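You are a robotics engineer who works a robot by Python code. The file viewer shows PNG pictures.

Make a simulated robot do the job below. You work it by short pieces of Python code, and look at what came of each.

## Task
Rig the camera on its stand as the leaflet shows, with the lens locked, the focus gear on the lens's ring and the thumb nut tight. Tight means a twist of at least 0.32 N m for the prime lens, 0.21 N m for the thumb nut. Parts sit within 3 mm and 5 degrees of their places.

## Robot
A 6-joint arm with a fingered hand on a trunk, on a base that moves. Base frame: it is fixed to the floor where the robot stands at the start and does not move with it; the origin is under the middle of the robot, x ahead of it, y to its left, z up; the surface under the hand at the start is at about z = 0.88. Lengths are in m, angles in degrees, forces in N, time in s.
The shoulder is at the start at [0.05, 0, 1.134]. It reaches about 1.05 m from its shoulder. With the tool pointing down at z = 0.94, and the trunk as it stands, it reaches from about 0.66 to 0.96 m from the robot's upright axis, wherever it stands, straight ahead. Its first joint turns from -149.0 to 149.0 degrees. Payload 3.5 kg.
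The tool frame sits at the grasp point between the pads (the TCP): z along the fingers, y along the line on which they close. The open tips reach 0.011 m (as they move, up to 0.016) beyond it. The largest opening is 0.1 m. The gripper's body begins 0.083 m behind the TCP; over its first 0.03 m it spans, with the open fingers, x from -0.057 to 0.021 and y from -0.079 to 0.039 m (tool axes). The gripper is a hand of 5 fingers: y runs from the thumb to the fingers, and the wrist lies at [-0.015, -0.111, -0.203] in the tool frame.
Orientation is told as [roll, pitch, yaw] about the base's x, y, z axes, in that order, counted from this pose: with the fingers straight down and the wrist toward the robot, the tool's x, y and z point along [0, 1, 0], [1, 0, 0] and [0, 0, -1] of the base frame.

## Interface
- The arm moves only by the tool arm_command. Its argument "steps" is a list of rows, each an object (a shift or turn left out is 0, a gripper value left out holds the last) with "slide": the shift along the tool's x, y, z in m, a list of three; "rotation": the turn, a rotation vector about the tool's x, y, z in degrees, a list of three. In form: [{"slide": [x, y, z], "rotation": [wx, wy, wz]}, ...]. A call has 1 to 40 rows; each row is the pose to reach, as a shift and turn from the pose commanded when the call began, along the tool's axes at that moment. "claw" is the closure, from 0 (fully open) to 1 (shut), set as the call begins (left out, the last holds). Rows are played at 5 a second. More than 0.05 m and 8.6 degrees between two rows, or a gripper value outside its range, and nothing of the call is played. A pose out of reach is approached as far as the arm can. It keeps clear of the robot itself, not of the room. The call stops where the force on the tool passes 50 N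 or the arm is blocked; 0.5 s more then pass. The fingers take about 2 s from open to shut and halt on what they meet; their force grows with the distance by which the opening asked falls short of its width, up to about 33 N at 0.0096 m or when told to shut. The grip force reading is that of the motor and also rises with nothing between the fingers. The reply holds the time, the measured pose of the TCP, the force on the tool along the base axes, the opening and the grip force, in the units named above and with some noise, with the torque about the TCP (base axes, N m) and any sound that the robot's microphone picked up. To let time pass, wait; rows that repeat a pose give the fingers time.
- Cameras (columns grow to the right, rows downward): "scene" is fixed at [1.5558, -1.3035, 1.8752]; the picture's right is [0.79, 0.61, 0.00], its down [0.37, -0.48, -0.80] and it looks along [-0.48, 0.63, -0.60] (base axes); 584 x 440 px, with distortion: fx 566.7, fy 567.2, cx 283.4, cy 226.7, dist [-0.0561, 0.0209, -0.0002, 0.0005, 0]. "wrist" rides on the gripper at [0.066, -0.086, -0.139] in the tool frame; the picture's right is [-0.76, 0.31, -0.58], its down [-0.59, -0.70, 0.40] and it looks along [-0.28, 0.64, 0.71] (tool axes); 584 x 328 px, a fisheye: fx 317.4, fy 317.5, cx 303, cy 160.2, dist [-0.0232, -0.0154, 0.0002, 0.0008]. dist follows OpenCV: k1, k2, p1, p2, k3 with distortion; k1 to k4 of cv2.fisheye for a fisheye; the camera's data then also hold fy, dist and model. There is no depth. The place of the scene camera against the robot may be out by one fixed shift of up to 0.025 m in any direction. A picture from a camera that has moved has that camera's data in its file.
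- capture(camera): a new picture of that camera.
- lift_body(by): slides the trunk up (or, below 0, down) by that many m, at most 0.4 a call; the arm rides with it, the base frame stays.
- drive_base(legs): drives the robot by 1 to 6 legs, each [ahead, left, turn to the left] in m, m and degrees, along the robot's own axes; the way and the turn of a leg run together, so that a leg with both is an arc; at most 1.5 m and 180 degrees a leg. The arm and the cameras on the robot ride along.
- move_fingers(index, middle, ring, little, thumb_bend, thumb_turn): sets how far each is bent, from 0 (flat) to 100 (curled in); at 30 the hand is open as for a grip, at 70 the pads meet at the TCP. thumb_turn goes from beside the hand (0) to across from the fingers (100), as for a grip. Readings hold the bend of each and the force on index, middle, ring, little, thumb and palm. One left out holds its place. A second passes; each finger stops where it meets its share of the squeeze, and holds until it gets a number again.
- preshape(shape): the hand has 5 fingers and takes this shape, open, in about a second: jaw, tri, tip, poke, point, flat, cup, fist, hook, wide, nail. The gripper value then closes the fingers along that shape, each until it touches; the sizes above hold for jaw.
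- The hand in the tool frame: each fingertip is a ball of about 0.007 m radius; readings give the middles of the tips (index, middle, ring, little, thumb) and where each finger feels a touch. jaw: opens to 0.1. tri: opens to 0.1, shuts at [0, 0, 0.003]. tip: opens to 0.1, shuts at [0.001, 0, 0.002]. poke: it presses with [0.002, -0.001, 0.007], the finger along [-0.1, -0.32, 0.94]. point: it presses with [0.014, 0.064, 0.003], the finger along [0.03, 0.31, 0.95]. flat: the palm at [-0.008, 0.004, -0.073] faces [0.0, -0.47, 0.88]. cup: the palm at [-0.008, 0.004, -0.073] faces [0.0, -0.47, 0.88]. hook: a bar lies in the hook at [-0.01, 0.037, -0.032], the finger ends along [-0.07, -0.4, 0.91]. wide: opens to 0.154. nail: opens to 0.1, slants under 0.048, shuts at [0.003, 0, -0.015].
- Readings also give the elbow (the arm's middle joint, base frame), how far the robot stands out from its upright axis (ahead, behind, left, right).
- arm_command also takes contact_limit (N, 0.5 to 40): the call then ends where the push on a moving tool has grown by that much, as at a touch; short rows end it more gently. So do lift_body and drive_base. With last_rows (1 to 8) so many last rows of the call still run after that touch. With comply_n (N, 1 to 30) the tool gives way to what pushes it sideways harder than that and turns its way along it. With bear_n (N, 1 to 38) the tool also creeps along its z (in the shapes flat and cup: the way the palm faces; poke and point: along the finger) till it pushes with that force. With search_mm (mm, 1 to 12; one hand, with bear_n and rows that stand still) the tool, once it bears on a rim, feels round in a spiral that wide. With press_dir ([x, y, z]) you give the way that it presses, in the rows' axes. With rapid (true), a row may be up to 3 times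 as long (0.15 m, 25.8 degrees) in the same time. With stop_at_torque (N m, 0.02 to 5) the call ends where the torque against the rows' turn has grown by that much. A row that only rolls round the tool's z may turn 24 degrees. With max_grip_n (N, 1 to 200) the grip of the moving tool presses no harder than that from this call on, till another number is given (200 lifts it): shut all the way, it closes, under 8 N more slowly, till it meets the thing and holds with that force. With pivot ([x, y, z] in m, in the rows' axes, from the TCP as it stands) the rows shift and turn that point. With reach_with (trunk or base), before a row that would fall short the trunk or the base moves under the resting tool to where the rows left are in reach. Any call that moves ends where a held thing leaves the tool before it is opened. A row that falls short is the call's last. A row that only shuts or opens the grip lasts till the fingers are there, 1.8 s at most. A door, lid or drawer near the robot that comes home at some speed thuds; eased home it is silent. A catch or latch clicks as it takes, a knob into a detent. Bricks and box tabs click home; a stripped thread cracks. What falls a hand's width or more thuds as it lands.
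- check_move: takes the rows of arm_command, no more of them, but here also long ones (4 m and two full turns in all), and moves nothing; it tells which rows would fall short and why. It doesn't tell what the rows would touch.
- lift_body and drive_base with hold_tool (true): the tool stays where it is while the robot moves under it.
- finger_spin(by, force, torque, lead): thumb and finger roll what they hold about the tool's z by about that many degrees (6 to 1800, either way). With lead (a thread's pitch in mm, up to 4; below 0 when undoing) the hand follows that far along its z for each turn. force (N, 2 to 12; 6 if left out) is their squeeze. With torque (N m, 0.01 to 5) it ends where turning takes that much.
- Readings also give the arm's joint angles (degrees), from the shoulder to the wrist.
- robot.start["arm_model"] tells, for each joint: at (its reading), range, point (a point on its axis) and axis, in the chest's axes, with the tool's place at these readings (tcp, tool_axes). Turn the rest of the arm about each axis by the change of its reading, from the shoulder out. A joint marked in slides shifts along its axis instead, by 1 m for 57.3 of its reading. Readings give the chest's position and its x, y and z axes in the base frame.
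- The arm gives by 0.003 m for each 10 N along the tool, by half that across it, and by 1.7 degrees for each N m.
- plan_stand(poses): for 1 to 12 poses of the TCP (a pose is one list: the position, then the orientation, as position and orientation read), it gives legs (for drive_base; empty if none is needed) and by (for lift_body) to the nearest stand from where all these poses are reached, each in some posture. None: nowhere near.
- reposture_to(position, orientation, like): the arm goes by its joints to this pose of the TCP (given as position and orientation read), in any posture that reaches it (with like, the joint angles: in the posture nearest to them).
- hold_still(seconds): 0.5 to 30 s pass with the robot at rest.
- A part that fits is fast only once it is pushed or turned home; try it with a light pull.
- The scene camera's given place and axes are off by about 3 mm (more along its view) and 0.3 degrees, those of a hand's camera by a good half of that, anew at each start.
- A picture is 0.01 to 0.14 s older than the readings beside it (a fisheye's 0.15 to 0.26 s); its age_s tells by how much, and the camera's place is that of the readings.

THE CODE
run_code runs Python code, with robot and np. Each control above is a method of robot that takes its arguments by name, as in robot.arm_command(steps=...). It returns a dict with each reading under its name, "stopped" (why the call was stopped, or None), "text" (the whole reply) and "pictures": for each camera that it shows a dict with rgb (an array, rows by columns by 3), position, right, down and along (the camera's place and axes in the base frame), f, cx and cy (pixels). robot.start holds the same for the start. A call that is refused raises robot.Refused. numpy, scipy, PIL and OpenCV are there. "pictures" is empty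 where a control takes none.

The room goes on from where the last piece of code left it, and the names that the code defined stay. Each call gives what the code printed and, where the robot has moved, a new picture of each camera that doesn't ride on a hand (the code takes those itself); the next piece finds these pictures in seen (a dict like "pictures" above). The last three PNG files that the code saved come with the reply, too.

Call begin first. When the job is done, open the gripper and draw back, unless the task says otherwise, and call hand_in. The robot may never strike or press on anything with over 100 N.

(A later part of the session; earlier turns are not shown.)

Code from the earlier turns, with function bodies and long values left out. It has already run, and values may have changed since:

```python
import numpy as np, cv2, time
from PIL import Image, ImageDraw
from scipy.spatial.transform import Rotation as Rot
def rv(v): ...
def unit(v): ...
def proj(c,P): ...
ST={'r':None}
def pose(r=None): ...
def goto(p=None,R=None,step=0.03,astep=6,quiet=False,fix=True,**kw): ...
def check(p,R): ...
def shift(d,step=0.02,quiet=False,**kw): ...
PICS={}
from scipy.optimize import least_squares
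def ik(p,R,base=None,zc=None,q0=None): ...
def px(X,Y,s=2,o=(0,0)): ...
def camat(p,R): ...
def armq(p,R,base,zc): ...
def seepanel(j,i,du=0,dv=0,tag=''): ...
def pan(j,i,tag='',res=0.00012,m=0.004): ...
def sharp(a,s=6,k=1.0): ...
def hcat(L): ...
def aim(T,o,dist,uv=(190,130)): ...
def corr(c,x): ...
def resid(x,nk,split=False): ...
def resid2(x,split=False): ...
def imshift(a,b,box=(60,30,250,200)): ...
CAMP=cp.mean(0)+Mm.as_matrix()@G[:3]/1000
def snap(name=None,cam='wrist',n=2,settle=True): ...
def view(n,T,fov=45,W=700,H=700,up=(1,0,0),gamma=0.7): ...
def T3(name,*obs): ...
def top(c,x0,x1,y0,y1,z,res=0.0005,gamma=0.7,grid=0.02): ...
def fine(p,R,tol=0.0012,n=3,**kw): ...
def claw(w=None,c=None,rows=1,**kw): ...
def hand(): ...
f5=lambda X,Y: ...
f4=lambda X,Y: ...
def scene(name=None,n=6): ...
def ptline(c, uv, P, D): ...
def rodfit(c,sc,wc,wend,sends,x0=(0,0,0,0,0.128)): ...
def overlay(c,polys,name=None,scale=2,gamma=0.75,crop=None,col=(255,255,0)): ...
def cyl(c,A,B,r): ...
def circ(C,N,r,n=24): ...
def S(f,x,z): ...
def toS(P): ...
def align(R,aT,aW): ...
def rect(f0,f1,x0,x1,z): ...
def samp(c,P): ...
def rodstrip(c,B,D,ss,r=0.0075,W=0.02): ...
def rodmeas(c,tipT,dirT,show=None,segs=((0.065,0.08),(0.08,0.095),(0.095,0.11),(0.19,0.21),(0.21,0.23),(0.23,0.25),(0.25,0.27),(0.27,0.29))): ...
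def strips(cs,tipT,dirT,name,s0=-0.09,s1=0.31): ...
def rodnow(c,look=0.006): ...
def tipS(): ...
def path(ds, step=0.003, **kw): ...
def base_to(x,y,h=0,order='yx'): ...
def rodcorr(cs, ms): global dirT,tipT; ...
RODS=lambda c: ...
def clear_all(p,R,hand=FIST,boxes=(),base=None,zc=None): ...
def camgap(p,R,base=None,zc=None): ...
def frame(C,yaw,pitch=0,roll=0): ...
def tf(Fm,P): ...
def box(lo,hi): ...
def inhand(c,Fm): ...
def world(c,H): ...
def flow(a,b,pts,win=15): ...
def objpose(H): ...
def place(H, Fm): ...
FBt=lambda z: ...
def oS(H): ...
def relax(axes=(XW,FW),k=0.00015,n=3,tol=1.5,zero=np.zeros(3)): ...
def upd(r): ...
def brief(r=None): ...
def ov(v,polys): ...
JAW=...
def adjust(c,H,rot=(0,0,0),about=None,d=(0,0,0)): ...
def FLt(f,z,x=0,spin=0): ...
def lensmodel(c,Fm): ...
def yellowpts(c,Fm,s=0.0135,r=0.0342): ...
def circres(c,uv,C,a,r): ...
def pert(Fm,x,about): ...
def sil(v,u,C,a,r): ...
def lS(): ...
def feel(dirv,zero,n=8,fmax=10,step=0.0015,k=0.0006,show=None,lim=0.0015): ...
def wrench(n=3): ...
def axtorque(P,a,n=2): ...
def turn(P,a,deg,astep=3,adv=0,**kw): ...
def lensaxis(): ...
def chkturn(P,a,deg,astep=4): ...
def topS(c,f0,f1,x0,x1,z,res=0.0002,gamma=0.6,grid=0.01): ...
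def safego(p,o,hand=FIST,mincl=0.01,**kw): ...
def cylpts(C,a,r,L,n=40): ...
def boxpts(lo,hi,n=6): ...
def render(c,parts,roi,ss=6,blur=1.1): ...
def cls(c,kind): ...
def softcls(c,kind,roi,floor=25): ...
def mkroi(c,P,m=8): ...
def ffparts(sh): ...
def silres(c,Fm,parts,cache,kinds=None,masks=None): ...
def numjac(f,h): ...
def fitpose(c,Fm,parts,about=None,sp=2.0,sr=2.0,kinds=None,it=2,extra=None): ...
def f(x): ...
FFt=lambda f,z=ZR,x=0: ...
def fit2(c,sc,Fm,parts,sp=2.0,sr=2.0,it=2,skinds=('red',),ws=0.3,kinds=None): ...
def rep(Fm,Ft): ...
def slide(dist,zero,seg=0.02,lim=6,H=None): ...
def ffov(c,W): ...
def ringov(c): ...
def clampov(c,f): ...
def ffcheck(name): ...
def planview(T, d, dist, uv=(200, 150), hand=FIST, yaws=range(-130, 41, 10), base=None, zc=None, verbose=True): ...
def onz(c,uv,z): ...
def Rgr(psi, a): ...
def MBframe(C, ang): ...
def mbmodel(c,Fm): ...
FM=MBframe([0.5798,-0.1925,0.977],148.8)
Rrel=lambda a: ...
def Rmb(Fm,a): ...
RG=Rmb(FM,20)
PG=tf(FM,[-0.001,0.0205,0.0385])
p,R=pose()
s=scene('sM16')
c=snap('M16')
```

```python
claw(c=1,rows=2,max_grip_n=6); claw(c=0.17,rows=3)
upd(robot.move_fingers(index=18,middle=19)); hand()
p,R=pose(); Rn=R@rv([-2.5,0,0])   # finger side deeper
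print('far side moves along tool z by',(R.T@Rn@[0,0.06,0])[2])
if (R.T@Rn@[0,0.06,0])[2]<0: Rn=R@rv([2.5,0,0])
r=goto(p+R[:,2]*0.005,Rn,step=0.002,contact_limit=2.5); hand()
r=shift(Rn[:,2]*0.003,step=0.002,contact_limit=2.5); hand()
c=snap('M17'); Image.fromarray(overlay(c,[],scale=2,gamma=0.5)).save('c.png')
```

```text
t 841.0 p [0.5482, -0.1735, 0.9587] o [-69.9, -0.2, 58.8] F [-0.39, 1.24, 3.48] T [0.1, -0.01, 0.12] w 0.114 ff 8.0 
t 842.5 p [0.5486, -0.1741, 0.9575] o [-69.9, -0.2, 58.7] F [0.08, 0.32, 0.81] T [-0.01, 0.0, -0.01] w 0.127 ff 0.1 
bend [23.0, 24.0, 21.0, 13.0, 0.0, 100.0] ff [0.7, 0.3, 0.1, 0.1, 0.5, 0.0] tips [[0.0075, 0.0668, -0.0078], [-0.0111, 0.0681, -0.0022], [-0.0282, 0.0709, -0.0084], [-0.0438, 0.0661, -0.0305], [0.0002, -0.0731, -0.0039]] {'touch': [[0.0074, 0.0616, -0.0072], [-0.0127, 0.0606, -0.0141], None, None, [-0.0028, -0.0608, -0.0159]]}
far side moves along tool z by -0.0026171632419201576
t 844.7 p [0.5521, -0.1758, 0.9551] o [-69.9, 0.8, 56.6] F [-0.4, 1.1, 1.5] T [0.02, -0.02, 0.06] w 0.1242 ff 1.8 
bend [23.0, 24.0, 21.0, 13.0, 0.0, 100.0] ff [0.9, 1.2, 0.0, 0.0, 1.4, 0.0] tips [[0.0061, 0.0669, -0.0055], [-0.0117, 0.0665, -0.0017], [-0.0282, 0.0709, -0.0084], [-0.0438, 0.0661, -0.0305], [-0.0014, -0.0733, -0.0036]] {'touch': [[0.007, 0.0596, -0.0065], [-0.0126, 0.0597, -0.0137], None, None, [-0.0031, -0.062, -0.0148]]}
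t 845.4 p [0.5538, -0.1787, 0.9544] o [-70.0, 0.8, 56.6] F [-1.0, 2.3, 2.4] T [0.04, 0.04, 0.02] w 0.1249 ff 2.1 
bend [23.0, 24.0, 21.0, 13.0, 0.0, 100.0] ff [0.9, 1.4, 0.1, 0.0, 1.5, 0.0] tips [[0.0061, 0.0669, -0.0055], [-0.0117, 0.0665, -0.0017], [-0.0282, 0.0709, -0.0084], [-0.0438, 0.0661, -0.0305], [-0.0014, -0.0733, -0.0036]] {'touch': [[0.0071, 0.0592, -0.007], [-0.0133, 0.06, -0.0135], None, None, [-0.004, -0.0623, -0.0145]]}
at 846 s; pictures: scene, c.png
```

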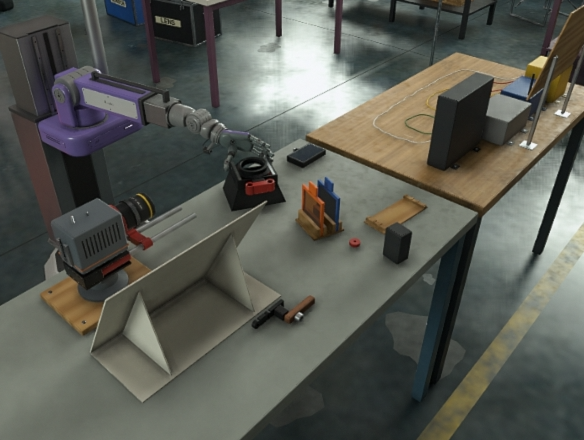

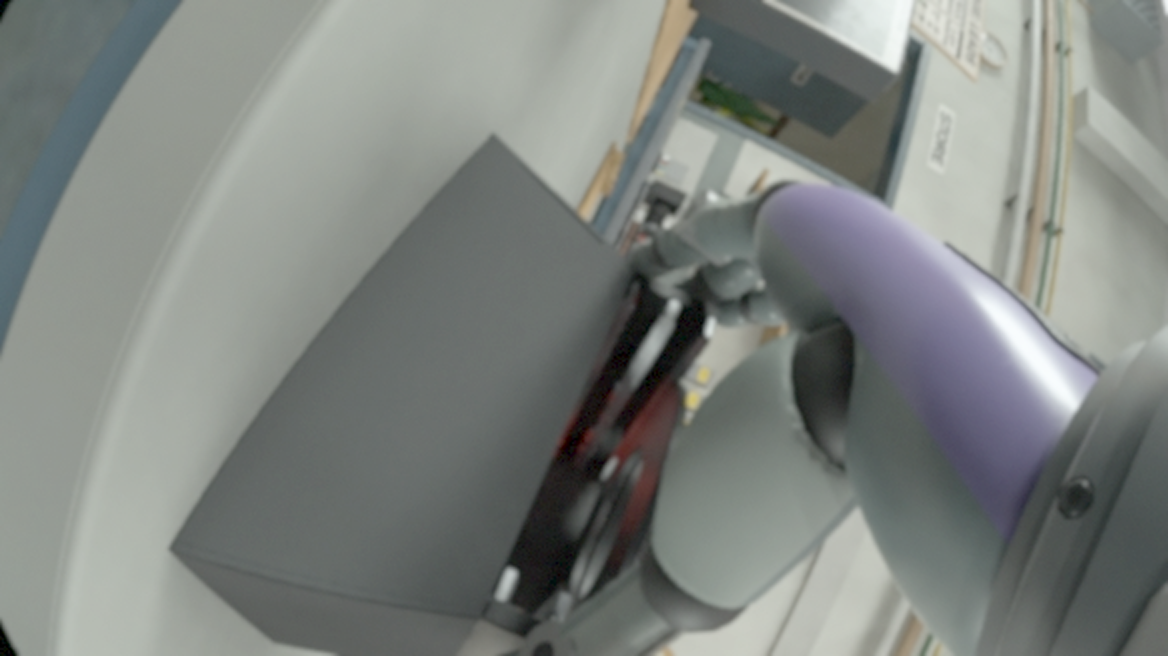

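```python
claw(c=0.14,rows=4); hand()
p,R=pose()
r=goto(p+R[:,2]*0.005,R@rv([2.0,0,0]),step=0.002,contact_limit=2.5); hand()
p,R=pose()
r=shift(R[:,2]*0.004,step=0.002,contact_limit=2.5); hand()
c=snap('M17'); Image.fromarray(overlay(c,[],scale=2,gamma=0.5)).save('c.png')
```

```text
t 848.0 p [0.5538, -0.1781, 0.9544] o [-69.8, 0.9, 56.6] F [-0.74, 0.21, 0.56] T [0.0, -0.02, 0.0] w 0.1318 ff 0.1 
bend [19.0, 21.0, 18.0, 9.0, 0.0, 100.0] ff [0.0, 0.2, 0.0, 0.0, 0.0, 0.0] tips [[0.0071, 0.0722, -0.0104], [-0.0111, 0.0736, -0.0046], [-0.0283, 0.0747, -0.0109], [-0.0453, 0.0679, -0.0333], [-0.001, -0.0774, -0.0087]] {}
t 848.9 p [0.5572, -0.1818, 0.9538] o [-70.4, 1.2, 54.5] F [1.2, 0.7, -0.3] T [0.0, -0.01, 0.04] w 0.1303 ff 0.2 
bend [19.0, 21.0, 18.0, 9.0, 2.0, 100.0] ff [0.1, 0.5, 0.0, 0.1, 0.0, 0.0] tips [[0.0071, 0.0722, -0.0104], [-0.0111, 0.0736, -0.0046], [-0.0283, 0.0747, -0.0109], [-0.0453, 0.0679, -0.0333], [-0.0013, -0.076, -0.0048]] {'touch': [None, [-0.0118, 0.065, -0.0144], None, None, None]}
t 849.8 p [0.5613, -0.1829, 0.9521] o [-70.4, 1.2, 54.6] F [-0.8, 0.8, -1.1] T [-0.02, 0.0, 0.06] w 0.1301 ff 0.0 
bend [19.0, 21.0, 18.0, 9.0, 0.0, 100.0] ff [0.0, 0.8, 0.0, 0.0, 0.4, 0.0] tips [[0.0071, 0.0722, -0.0104], [-0.0123, 0.0727, -0.0042], [-0.0283, 0.0747, -0.0109], [-0.0453, 0.0679, -0.0333], [-0.0013, -0.076, -0.0048]] {'touch': [None, [-0.0131, 0.0639, -0.0174], None, None, [-0.0042, -0.0576, -0.0173]]}
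at 850 s; pictures: scene, c.png
```

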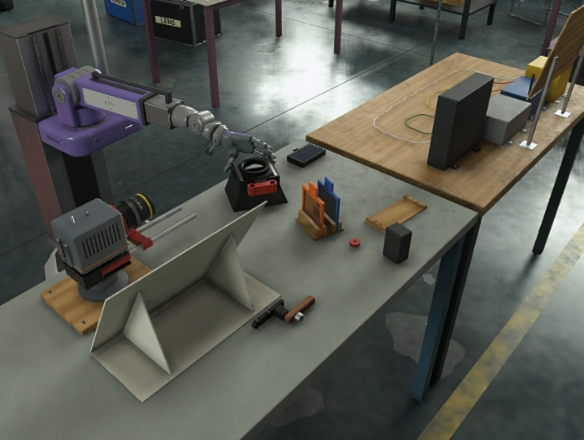

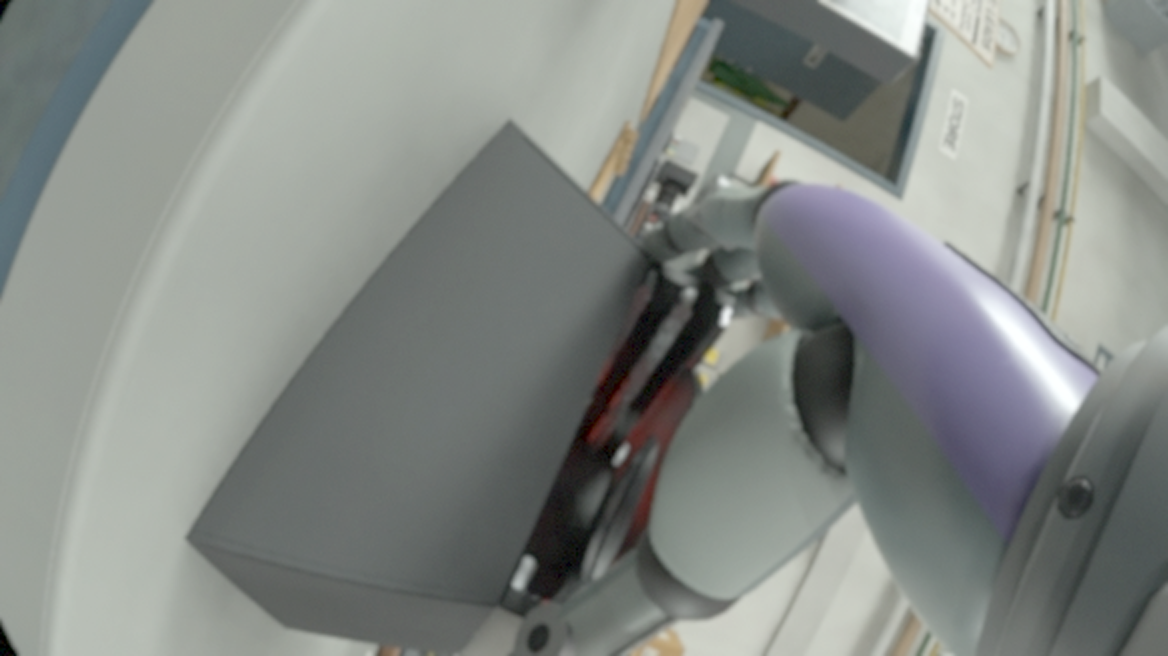

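```python
p,R=pose()
goto(p+[0,0,0.004]+R[:,1]*0.001,R,step=0.002); hand()
claw(c=1,rows=4,max_grip_n=15); hand()
claw(c=1,rows=6,max_grip_n=200); upd(robot.hold_still(seconds=0.5)); brief(); hand()
s=scene('sM18'); c=snap('M18',n=3); p,R=pose()
Image.fromarray(view(s,p+[0,0,0.0],fov=12,W=800,H=800,up=(0,0,1))['rgb']).save('b.png')
Image.fromarray(overlay(c,[],scale=3,gamma=0.45,crop=(40,30,440,328))).save('c.png')
```

```text
t 851.4 p [0.5617, -0.1823, 0.9551] o [-70.4, 1.1, 54.6] F [-0.8, -0.3, 0.5] T [-0.04, 0.01, -0.03] w 0.13 ff 0.0 
bend [19.0, 21.0, 18.0, 9.0, 0.0, 100.0] ff [0.1, 0.7, 0.0, 0.0, 1.1, 0.0] tips [[0.0071, 0.0722, -0.0104], [-0.0115, 0.0733, -0.0052], [-0.0283, 0.0747, -0.0109], [-0.0453, 0.0679, -0.0333], [-0.0013, -0.076, -0.0048]] {'touch': [None, [-0.0132, 0.064, -0.018], None, None, [-0.0047, -0.0582, -0.0154]]}
t 852.7 p [0.5627, -0.1817, 0.9553] o [-70.3, 1.4, 54.7] F [-0.21, 0.41, 0.17] T [0.15, -0.14, 0.16] w 0.1198 ff 10.5 
bend [24.0, 25.0, 26.0, 26.0, 0.0, 100.0] ff [5.3, 1.8, 0.9, 0.0, 7.4, 0.0] tips [[0.0061, 0.0665, -0.0066], [-0.0105, 0.0659, -0.002], [-0.0284, 0.0637, -0.0035], [-0.0433, 0.0578, -0.0222], [0.0009, -0.0681, -0.0023]] {'touch': [[0.0063, 0.0597, -0.0082], [-0.0115, 0.0603, -0.008], [-0.0241, 0.0604, -0.0015], None, [-0.0001, -0.0621, -0.0117]]}
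t 854.6 p [0.5623, -0.1813, 0.9556] o [-70.2, 1.0, 54.8] F [-0.58, 0.67, 0.85] T [0.28, -0.17, 0.12] w 0.1148 ff 25.2 
t 855.1 p [0.5623, -0.1812, 0.9556] o [-70.3, 1.0, 54.8] F [-0.66, 1.01, 1.0] T [0.28, -0.18, 0.1] w 0.1147 ff 28.7 
bend [25.0, 26.0, 28.0, 27.0, 0.0, 100.0] ff [14.3, 8.6, 2.8, 0.1, 24.8, 0.1] tips [[0.0072, 0.0655, -0.0049], [-0.0107, 0.0651, -0.0012], [-0.0272, 0.0616, -0.0034], [-0.0433, 0.0555, -0.0227], [0.0004, -0.0667, -0.0011]] {'touch': [[0.0074, 0.0603, -0.0062], [-0.0106, 0.0605, -0.0086], [-0.0245, 0.0592, -0.0025], None, [-0.0004, -0.0614, -0.0082]]}
at 856 s; pictures: scene, b.png, c.png
```

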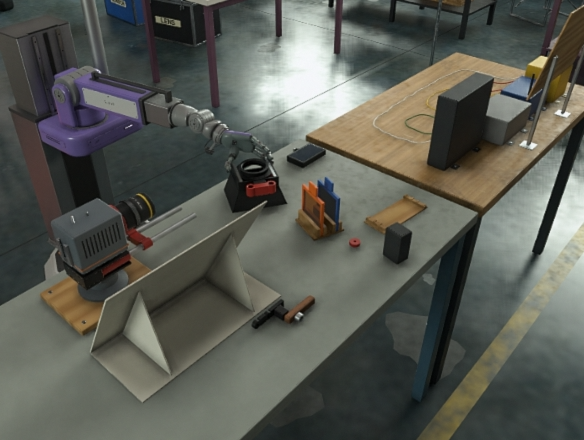

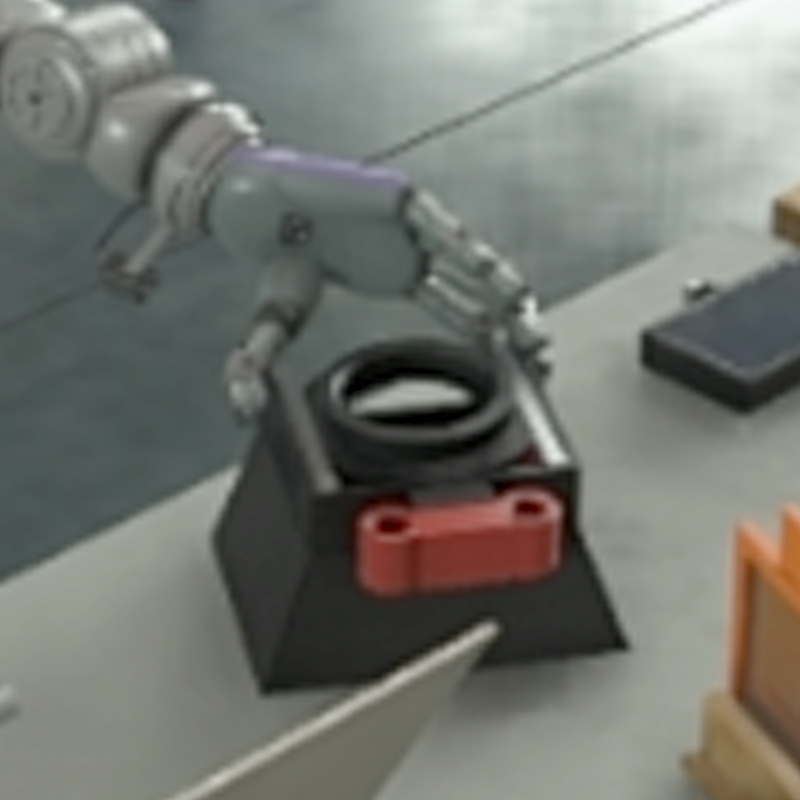

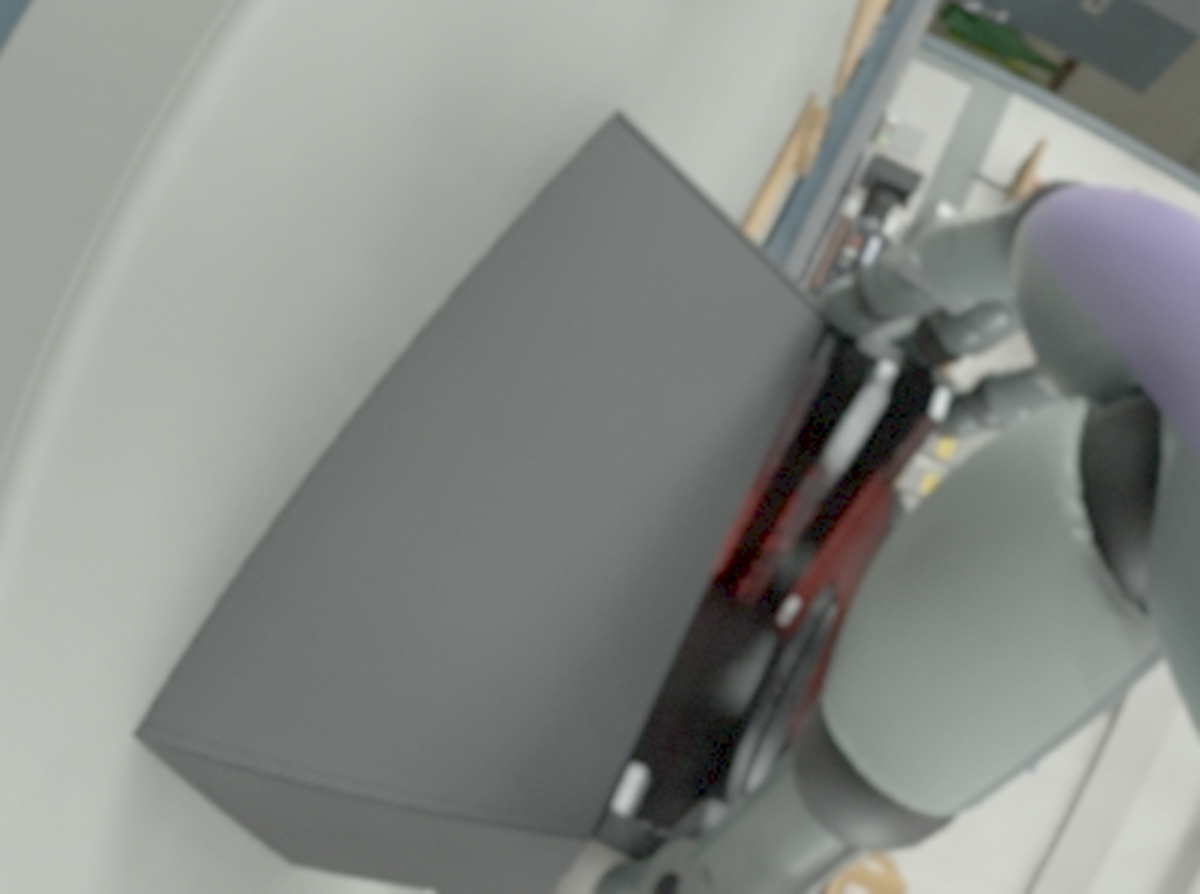

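```python
def pnp(obs,F0,sp=50,sr=50,about=None,w=None):
    # obs: (cam, uv, model point)
    about=F0[0] if about is None else about; sp=np.broadcast_to(sp,3); sr=np.broadcast_to(sr,3)
    def f(x):
        Fx=pert(F0,x,about); return np.r_[np.concatenate([(proj(c,tf(Fx,[P]))[0]-np.array(uv)) for c,uv,P in obs])/0.5,x[:3]/sp,x[3:]/sr]
    s=least_squares(f,np.zeros(6),x_scale=1,diff_step=None,jac=numjac(f,np.full(6,0.05))); print('pnp',s.x.round(2),'res',(s.fun[:-6]*0.5).round(1)); return pert(F0,s.x,about)
c=PICS['M18']; q=lambda X,Y:px(X,Y,3,(40,30))
HWm,HHm=0.0845,0.0635
FM2=pnp([(c,q(620,111),[HWm,0.095,HHm]),(c,q(135,733),[-HWm,0.095,HHm]),(c,q(292,863),[-HWm,0.095,-HHm])],FM,sp=[50,50,0.7],sr=[0.5,0.5,20])
p,R=pose(); print(FM2[1].T@(p-FM2[0]), Rot.from_matrix(Rmb(FM2,20).T@R).as_rotvec(degrees=True))
HM=inhand(c,FM2)
Image.fromarray(overlay(c,mbmodel(c,FM2),scale=2,gamma=0.5)).save('c.png')
v=view('sM18',p,fov=12,W=800,H=800,up=(0,0,1)); Image.fromarray(overlay(v,mbmodel(v,FM2),scale=1,gamma=1)).save('b.png')
def rollpose(th,back=0.6):
    E=tf(FM2,[0,0.095,-HHm]); ax=FM2[1][:,0].copy(); ax[2]=0; ax=unit(ax); M=rv(ax*th); Zd=unit(np.cross(ax,[0,0,-1]))
    Fx=(E+M@(FM2[0]-E),M@FM2[1]); pp,RR=place(HM,Fx); travel=(p-pp)@Zd
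    return pp+Zd*travel*back,RR,(Fx[0]+Zd*travel*back,Fx[1])
for th in (0,15,30,45,62):
    pp,RR,Fx=rollpose(th,0.9); print(th,pp.round(3),ik(pp,RR),camgap(pp,RR),'edge',tf(Fx,[[-HWm,0.095,-HHm],[HWm,0.095,-HHm]]).round(3).tolist(),'clamp z',tf(Fx,[0,0.0275,-0.0973])[2].round(3))
```

```text
pnp [ 20.16 -17.52  -0.42   0.1   -0.35  -5.1 ] res [ 0.  -0.1  0.1  0.  -0.1  0.1]
[0.0006 0.0209 0.0473] [-0.6034 -0.0679 -1.57  ]
0 [ 0.562 -0.181  0.956] (array([ -6.4,  90.3,   0. ,   5. ,  -9.8, -16.8, -68.5]), True) 111.5 edge [[0.602, -0.316, 0.881], [0.702, -0.179, 0.882]] clamp z 0.949
15 [ 0.564 -0.183  0.982] (array([ -4.4,  97.1,   0. ,   6.5,   4.8, -34.8, -73.3]), True) 93.3 edge [[0.585, -0.303, 0.881], [0.685, -0.167, 0.882]] clamp z 0.939
30 [ 0.567 -0.184  1.002] (array([ -1.9, 101.7,   0. ,   8.9,  12.9, -50.9, -71. ]), True) 77.3 edge [[0.564, -0.288, 0.881], [0.664, -0.152, 0.882]] clamp z 0.924
45 [ 0.569 -0.186  1.013] (array([  0.8, 104. ,   0. ,  11.6,  20. , -64.8, -66.9]), True) 63.9 edge [[0.54, -0.27, 0.882], [0.64, -0.134, 0.882]] clamp z 0.906
62 [ 0.572 -0.189  1.015] (array([  3.7, 104. ,   0. ,  14.7,  28.1, -78. , -61.2]), True) 52.0 edge [[0.511, -0.249, 0.882], [0.612, -0.113, 0.882]] clamp z 0.884
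at 856 s; pictures: c.png, b.png
```

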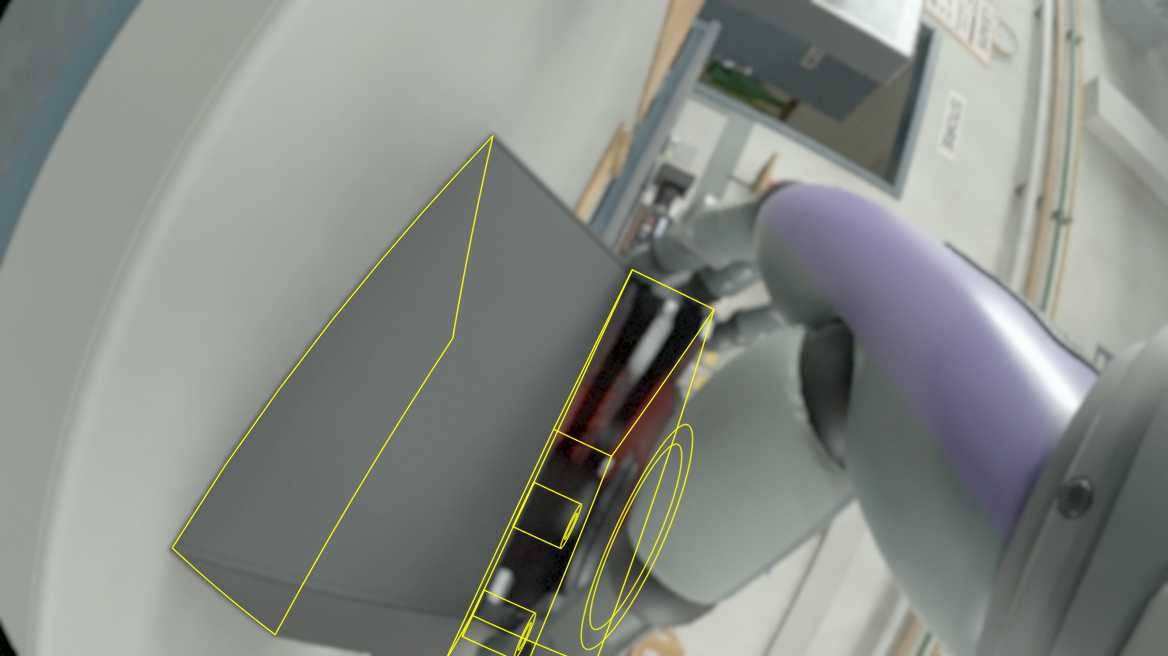

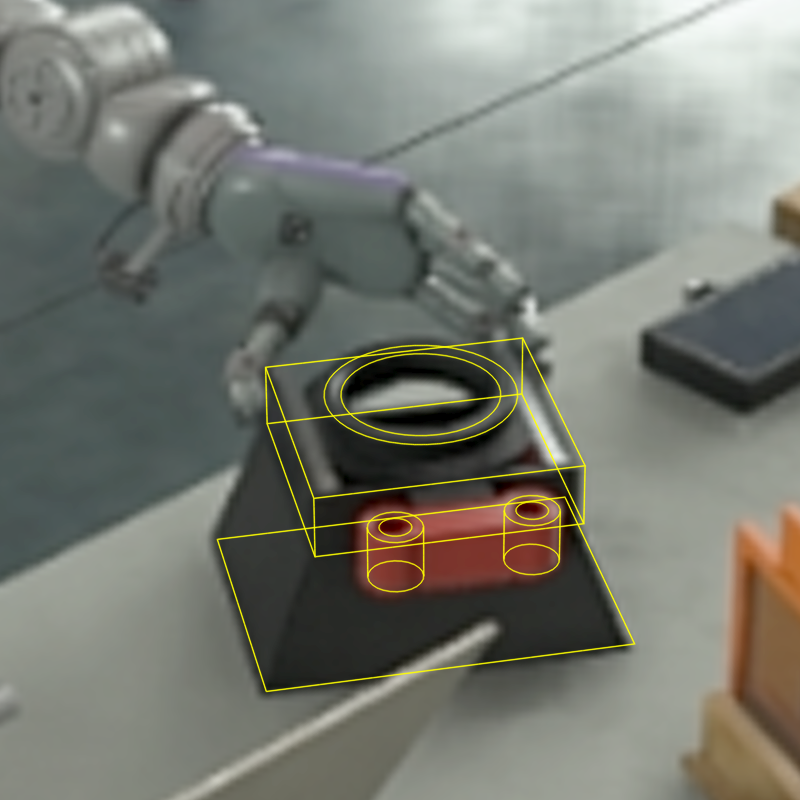

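```python
claw(c=1,rows=2,max_grip_n=6); claw(c=0.17,rows=3)
p,R=pose(); shift(-R[:,2]*0.03,step=0.006,contact_limit=2.5)
r=upd(robot.lift_body(by=-0.05,hold_tool=True)); print(r['chest position'],r['joint angles'])
FM=MBframe([FM2[0][0],FM2[0][1],0.977],np.degrees(np.arctan2(FM2[1][1,2],FM2[1][0,2])))
RG=Rmb(FM,10); PG=tf(FM,[0,0.018,0.0385]); pre=PG-RG[:,2]*0.035
print(ik(pre,RG),ik(PG,RG),clear_all(PG,RG,JAW,{}),PG+RG@CAMP); print(check(pre,RG))
fine(pre,RG); print(ST['r']['joint angles'],ST['r']['chest position'])
c=snap('M19',n=3); s=scene('sM19')
Image.fromarray(overlay(c,mbmodel(c,FM),scale=3,gamma=0.45,crop=(40,30,440,328))).save('c.png')
Image.fromarray(view(s,pose()[0],fov=16,W=800,H=800,up=(0,0,1))['rgb']).save('b.png')
```

```text
t 856.5 p [0.5622, -0.1819, 0.9555] o [-70.3, 1.1, 54.7] F [-0.76, 0.61, 0.74] T [0.16, -0.14, 0.05] w 0.1149 ff 7.3 
t 858.0 p [0.5627, -0.182, 0.9552] o [-70.3, 1.6, 54.6] F [-0.48, -0.15, 0.28] T [0.01, 0.02, -0.01] w 0.1277 ff 0.0 
t 859.6 p [0.5378, -0.1657, 0.9651] o [-70.3, 1.5, 54.6] F [-0.3, 0.0, 0.2] T [0.02, 0.01, 0.01] w 0.1277 ff 0.1 
[-0.2657, -0.2236, 0.9872] [-8.3, 96.9, 0.0, 3.9, -12.4, -24.1, -66.2]
(array([ -9.3,  92.9,   0. ,   3.4, -36. , -13.5, -47.6]), True) (array([ -6.8,  92.1,   0. ,   4.8, -28.2, -11.5, -55.6]), True) {'leaf': 0.329, 'table': 0.003} [ 0.3977 -0.1701  0.9185]
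every row is in reach
fingertips at the last pose, as now bent (base frame): [[0.573, -0.105, 0.959], [0.58, -0.107, 0.976], [0.58, -0.107, 0.993], [0.561, -0.1, 1.013], [0.494, -0.223, 0.966]]
None
t 863.0 p [0.5405, -0.1665, 0.9657] o [-80.3, 0.0, 53.3] F [-0.7, -0.9, 0.4] T [0.0, 0.0, 0.01] w 0.1277 ff 0.0 
[-9.4, 93.2, 0.0, 3.3, -37.9, -14.0, -45.9] [-0.2657, -0.2235, 0.9873]
at 864 s; pictures: scene, c.png, b.png
```

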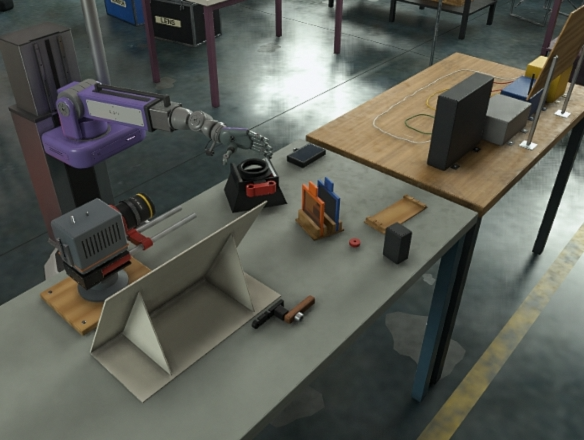

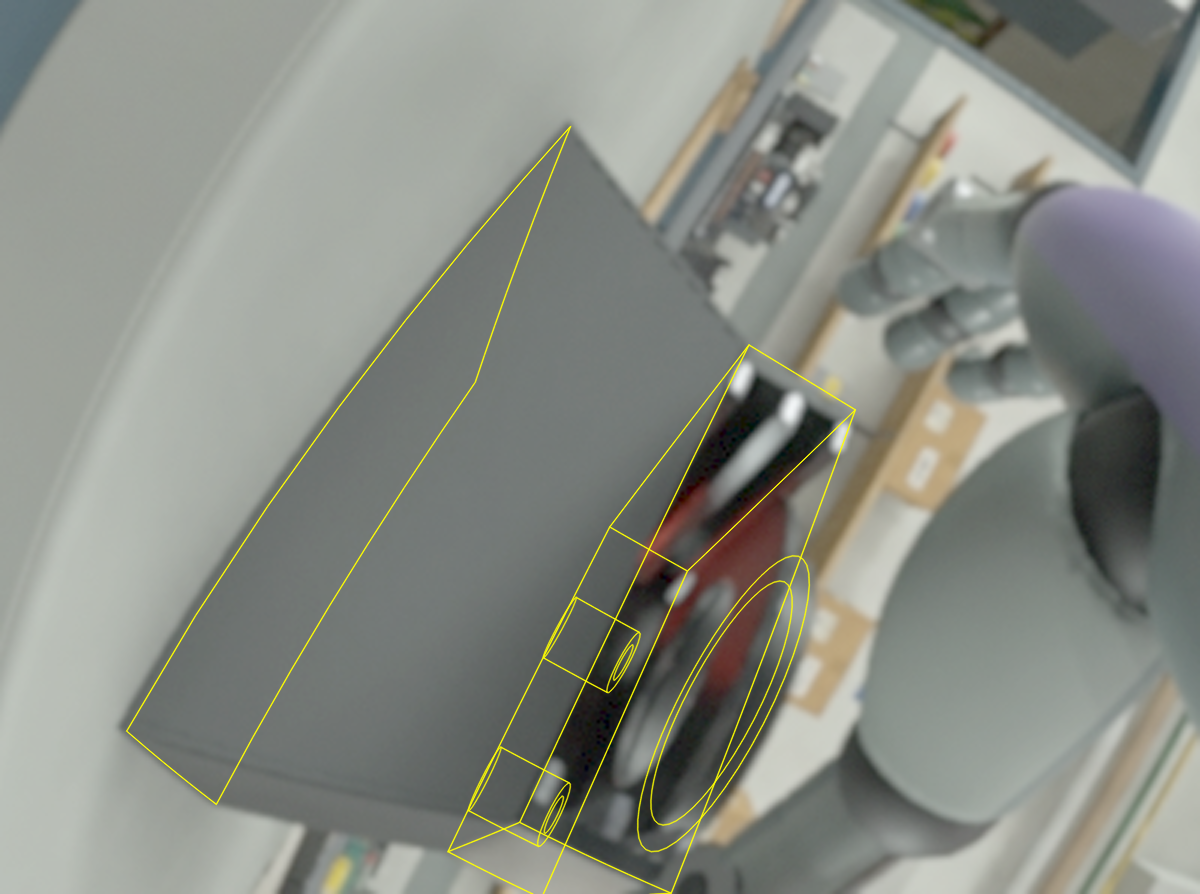

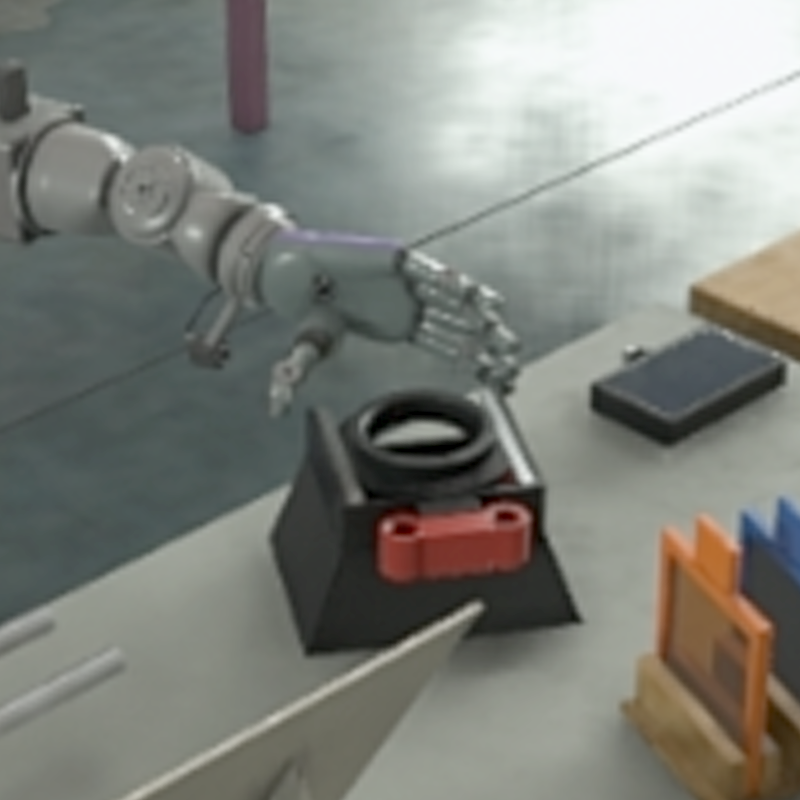

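```python
PG=tf(FM,[-0.0005,0.018,0.039])
fine(PG-RG[:,2]*0.02,RG,tol=0.001)
r=goto(PG,RG,step=0.003,contact_limit=2.5); hand()
p,R=pose(); print(FM[1].T@(p-FM[0]))
c=snap('M20',n=2)
Image.fromarray(overlay(c,mbmodel(c,FM),scale=3,gamma=0.45,crop=(40,30,440,328))).save('c.png')
```

```text
t 865.2 p [0.555, -0.1743, 0.9627] o [-80.3, -0.3, 53.8] F [0.6, 0.7, 0.1] T [0.03, -0.02, -0.02] w 0.1277 ff 0.1 
t 867.1 p [0.5668, -0.1879, 0.9588] o [-80.1, 0.0, 53.6] F [-0.9, 1.1, -0.3] T [-0.05, -0.01, -0.02] w 0.1286 ff 0.3 
bend [22.0, 22.0, 21.0, 12.0, 0.0, 100.0] ff [0.8, 0.1, 0.0, 0.1, 0.4, 0.0] tips [[0.0068, 0.071, -0.0093], [-0.011, 0.0712, -0.005], [-0.0284, 0.0713, -0.0079], [-0.0435, 0.0662, -0.0312], [-0.001, -0.0733, -0.0034]] {'touch': [[0.006, 0.0609, -0.0161], None, None, None, [-0.0032, -0.0609, -0.0172]]}
[-0.0018  0.0182  0.0398]
at 868 s; pictures: scene, c.png
```

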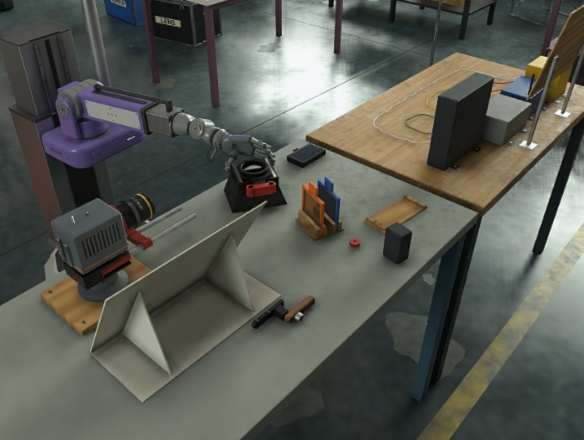

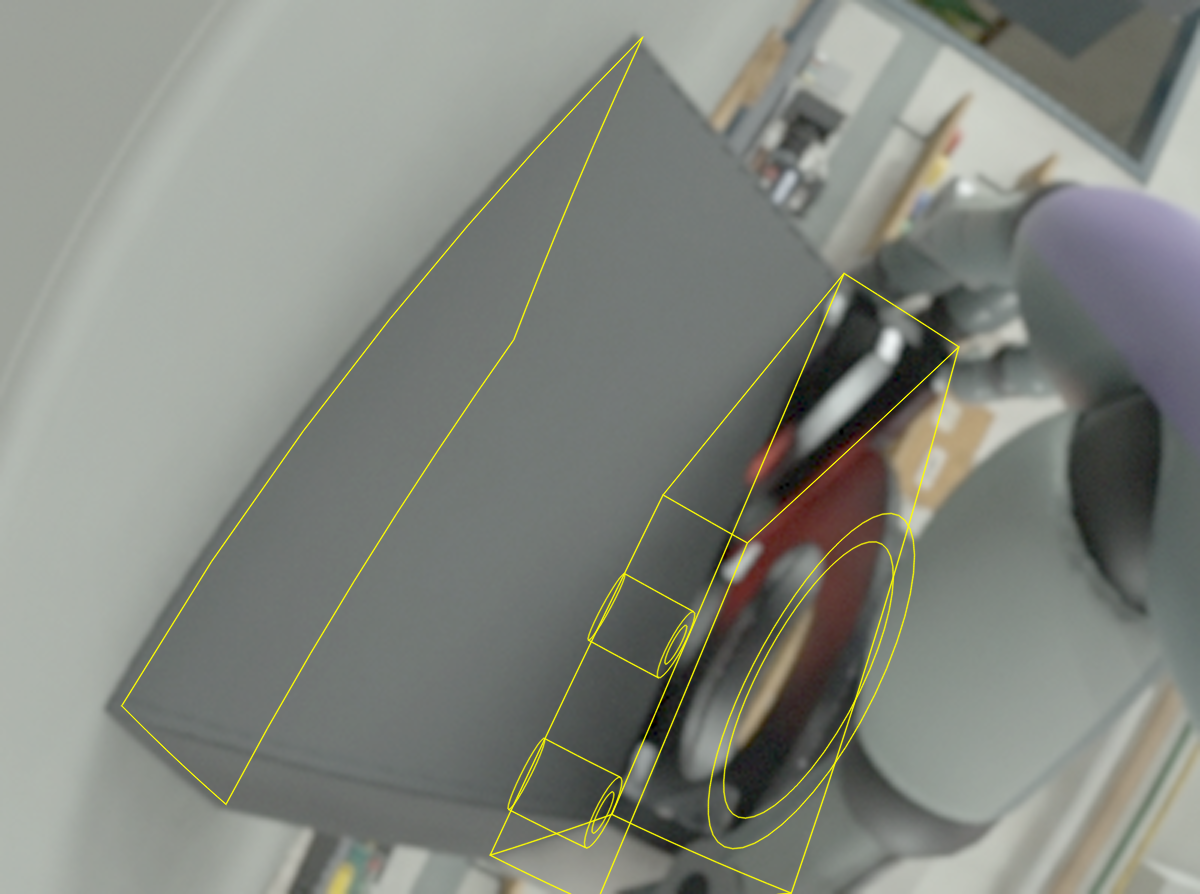

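```python
claw(c=1,rows=6,max_grip_n=200); hand(); upd(robot.hold_still(seconds=0.5)); brief(); hand()
c=snap('M21',n=3); p,R=pose()
Image.fromarray(overlay(c,[],scale=3,gamma=0.45,crop=(40,30,440,328))).save('c.png')
```

```text
t 869.0 p [0.5667, -0.1882, 0.9589] o [-80.0, 0.1, 53.6] F [-0.47, 0.2, 0.28] T [0.0, 0.07, -0.01] w 0.1229 ff 33.1 
bend [22.0, 23.0, 26.0, 22.0, 0.0, 100.0] ff [19.2, 11.4, 0.0, 0.1, 32.9, 0.0] tips [[0.0061, 0.0693, -0.009], [-0.0109, 0.0686, -0.0042], [-0.0277, 0.0636, -0.0029], [-0.0442, 0.0607, -0.0252], [-0.0001, -0.0627, -0.002]] {'touch': [[0.0065, 0.0627, -0.0137], [-0.0102, 0.0632, -0.0168], None, None, [-0.0008, -0.0587, -0.0153]]}
t 869.5 p [0.5668, -0.1881, 0.959] o [-80.0, 0.1, 53.6] F [-0.46, 0.04, 0.74] T [-0.03, 0.07, 0.07] w 0.1227 ff 32.7 
bend [22.0, 23.0, 26.0, 22.0, 0.0, 100.0] ff [19.6, 11.6, 0.0, 0.0, 33.0, 0.0] tips [[0.0061, 0.0693, -0.009], [-0.0109, 0.0686, -0.0042], [-0.0277, 0.0636, -0.0029], [-0.0442, 0.0607, -0.0252], [-0.0001, -0.0627, -0.002]] {'touch': [[0.0062, 0.0629, -0.0142], [-0.0106, 0.0625, -0.0167], None, None, [-0.0011, -0.0596, -0.0138]]}
at 870 s; pictures: scene, c.png
```

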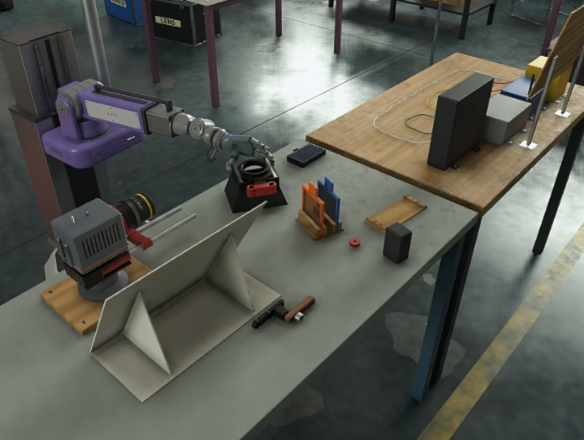

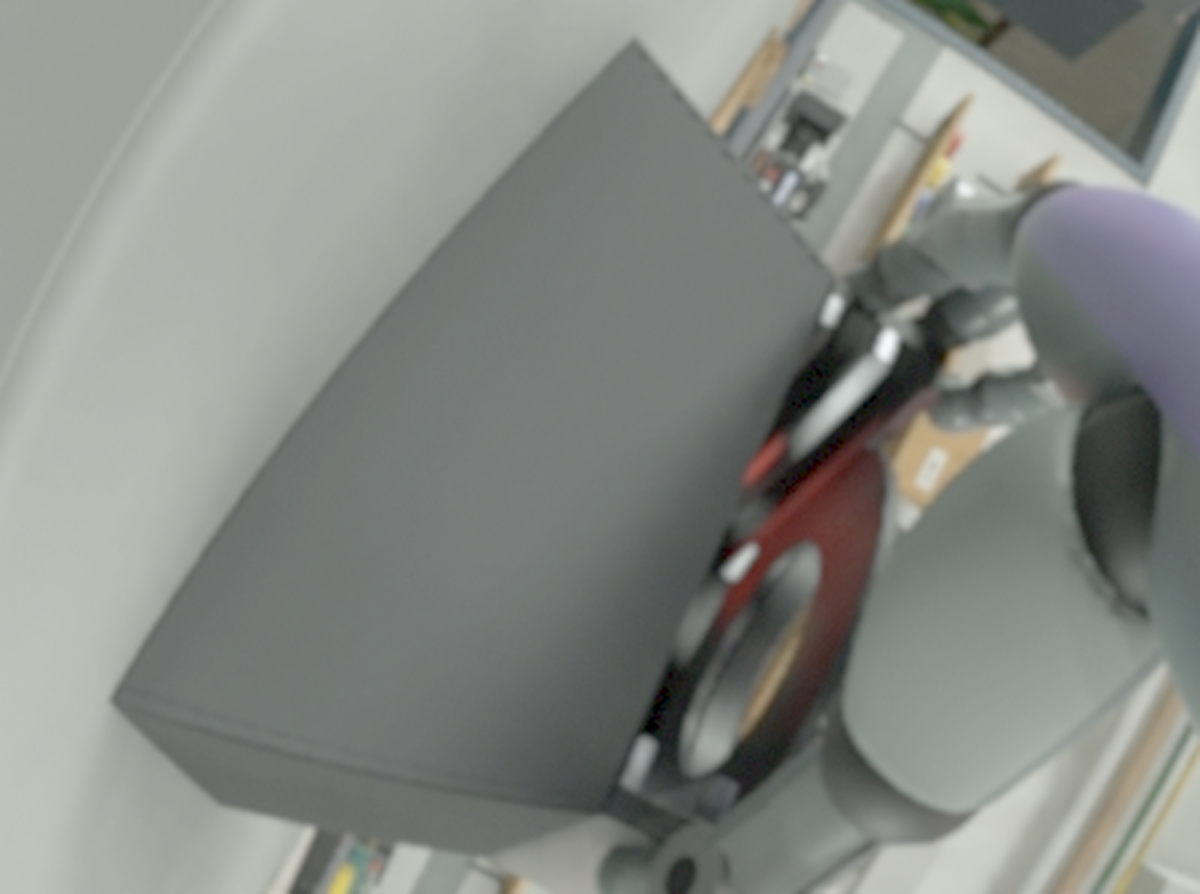

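```python
c=PICS['M21']
FM2=pnp([(c,q(634,38),[HWm,0.095,HHm]),(c,q(110,700),[-HWm,0.095,HHm]),(c,q(222,803),[-HWm,0.095,-HHm])],FM,sp=[50,50,0.7],sr=[0.5,0.5,20])
HM=inhand(c,FM2); p,R=pose(); print(FM2[1].T@(p-FM2[0]))
P0m=p.copy(); HD0=np.degrees(np.arctan2(FM2[1][1,2],FM2[1][0,2]))
def mbpose(th,hd,xy,dz=0.0,H=None):
    H=H or HM
    Fb=MBframe([0,0,0],hd); Rb=rv(Fb[1][:,0]*th)@Fb[1]; pp,RR=place(H,(np.zeros(3),Rb))
    lo=min((Rb@np.array(P))[2] for P in ([0,0.095,-HHm],[0,0.0275,-0.0973]))
    return np.array([xy[0],xy[1],pp[2]-lo+0.8818+dz]),RR
def path(poses,**kw):
    p0,Ra=pose(); rows=[{'slide':(Ra.T@(pp-p0)).tolist(),'rotation':Rot.from_matrix(Ra.T@RR).as_rotvec(degrees=True).tolist()} for pp,RR in poses]
    if kw.pop('dry',False): print(robot.check_move(steps=rows)['text'].split('\n')[0]); return
    r=upd(robot.arm_command(steps=rows,**kw)); brief(); return r
print(mbpose(0,HD0,P0m)[0],p)
L=[mbpose(th,HD0,P0m) for th in np.arange(2.5,30.1,2.5)]; path(L,dry=True); path(L); hand()
c=snap('M22',n=2); s=scene('sM22')
Image.fromarray(overlay(c,mbmodel(c,world(c,HM)),scale=3,gamma=0.45,crop=(40,30,440,328))).save('c.png')
v=view(s,pose()[0]-[0,0,0.03],fov=14,W=800,H=800,up=(0,0,1)); Image.fromarray(overlay(v,mbmodel(v,world(c,HM)),scale=1,gamma=1)).save('b.png')
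```

```text
pnp [ 1.32 -1.14 -1.07 -0.06 -0.27  0.02] res [0.2 0.  0.1 0.  0.1 0.1]
[-0.0014  0.0168  0.0416]
[ 0.567  -0.1877  0.9606] [ 0.567  -0.1877  0.9589]
every row is in reach
t 872.8 p [0.566, -0.19, 1.0029] o [-49.5, 0.2, 53.6] F [0.1, 0.0, -0.9] T [0.15, -0.18, 0.02] w 0.1205 ff 33.3 
bend [24.0, 25.0, 26.0, 22.0, 0.0, 100.0] ff [19.0, 11.1, 0.0, 0.1, 30.6, 0.0] tips [[0.0059, 0.0669, -0.0074], [-0.0108, 0.0661, -0.0029], [-0.0277, 0.0636, -0.0029], [-0.0442, 0.0607, -0.0252], [0.0009, -0.064, -0.0008]] {'touch': [[0.0067, 0.0604, -0.0131], [-0.0107, 0.061, -0.0161], None, None, [0.0006, -0.0609, -0.0134]]}
at 873 s; pictures: scene, c.png, b.png
```

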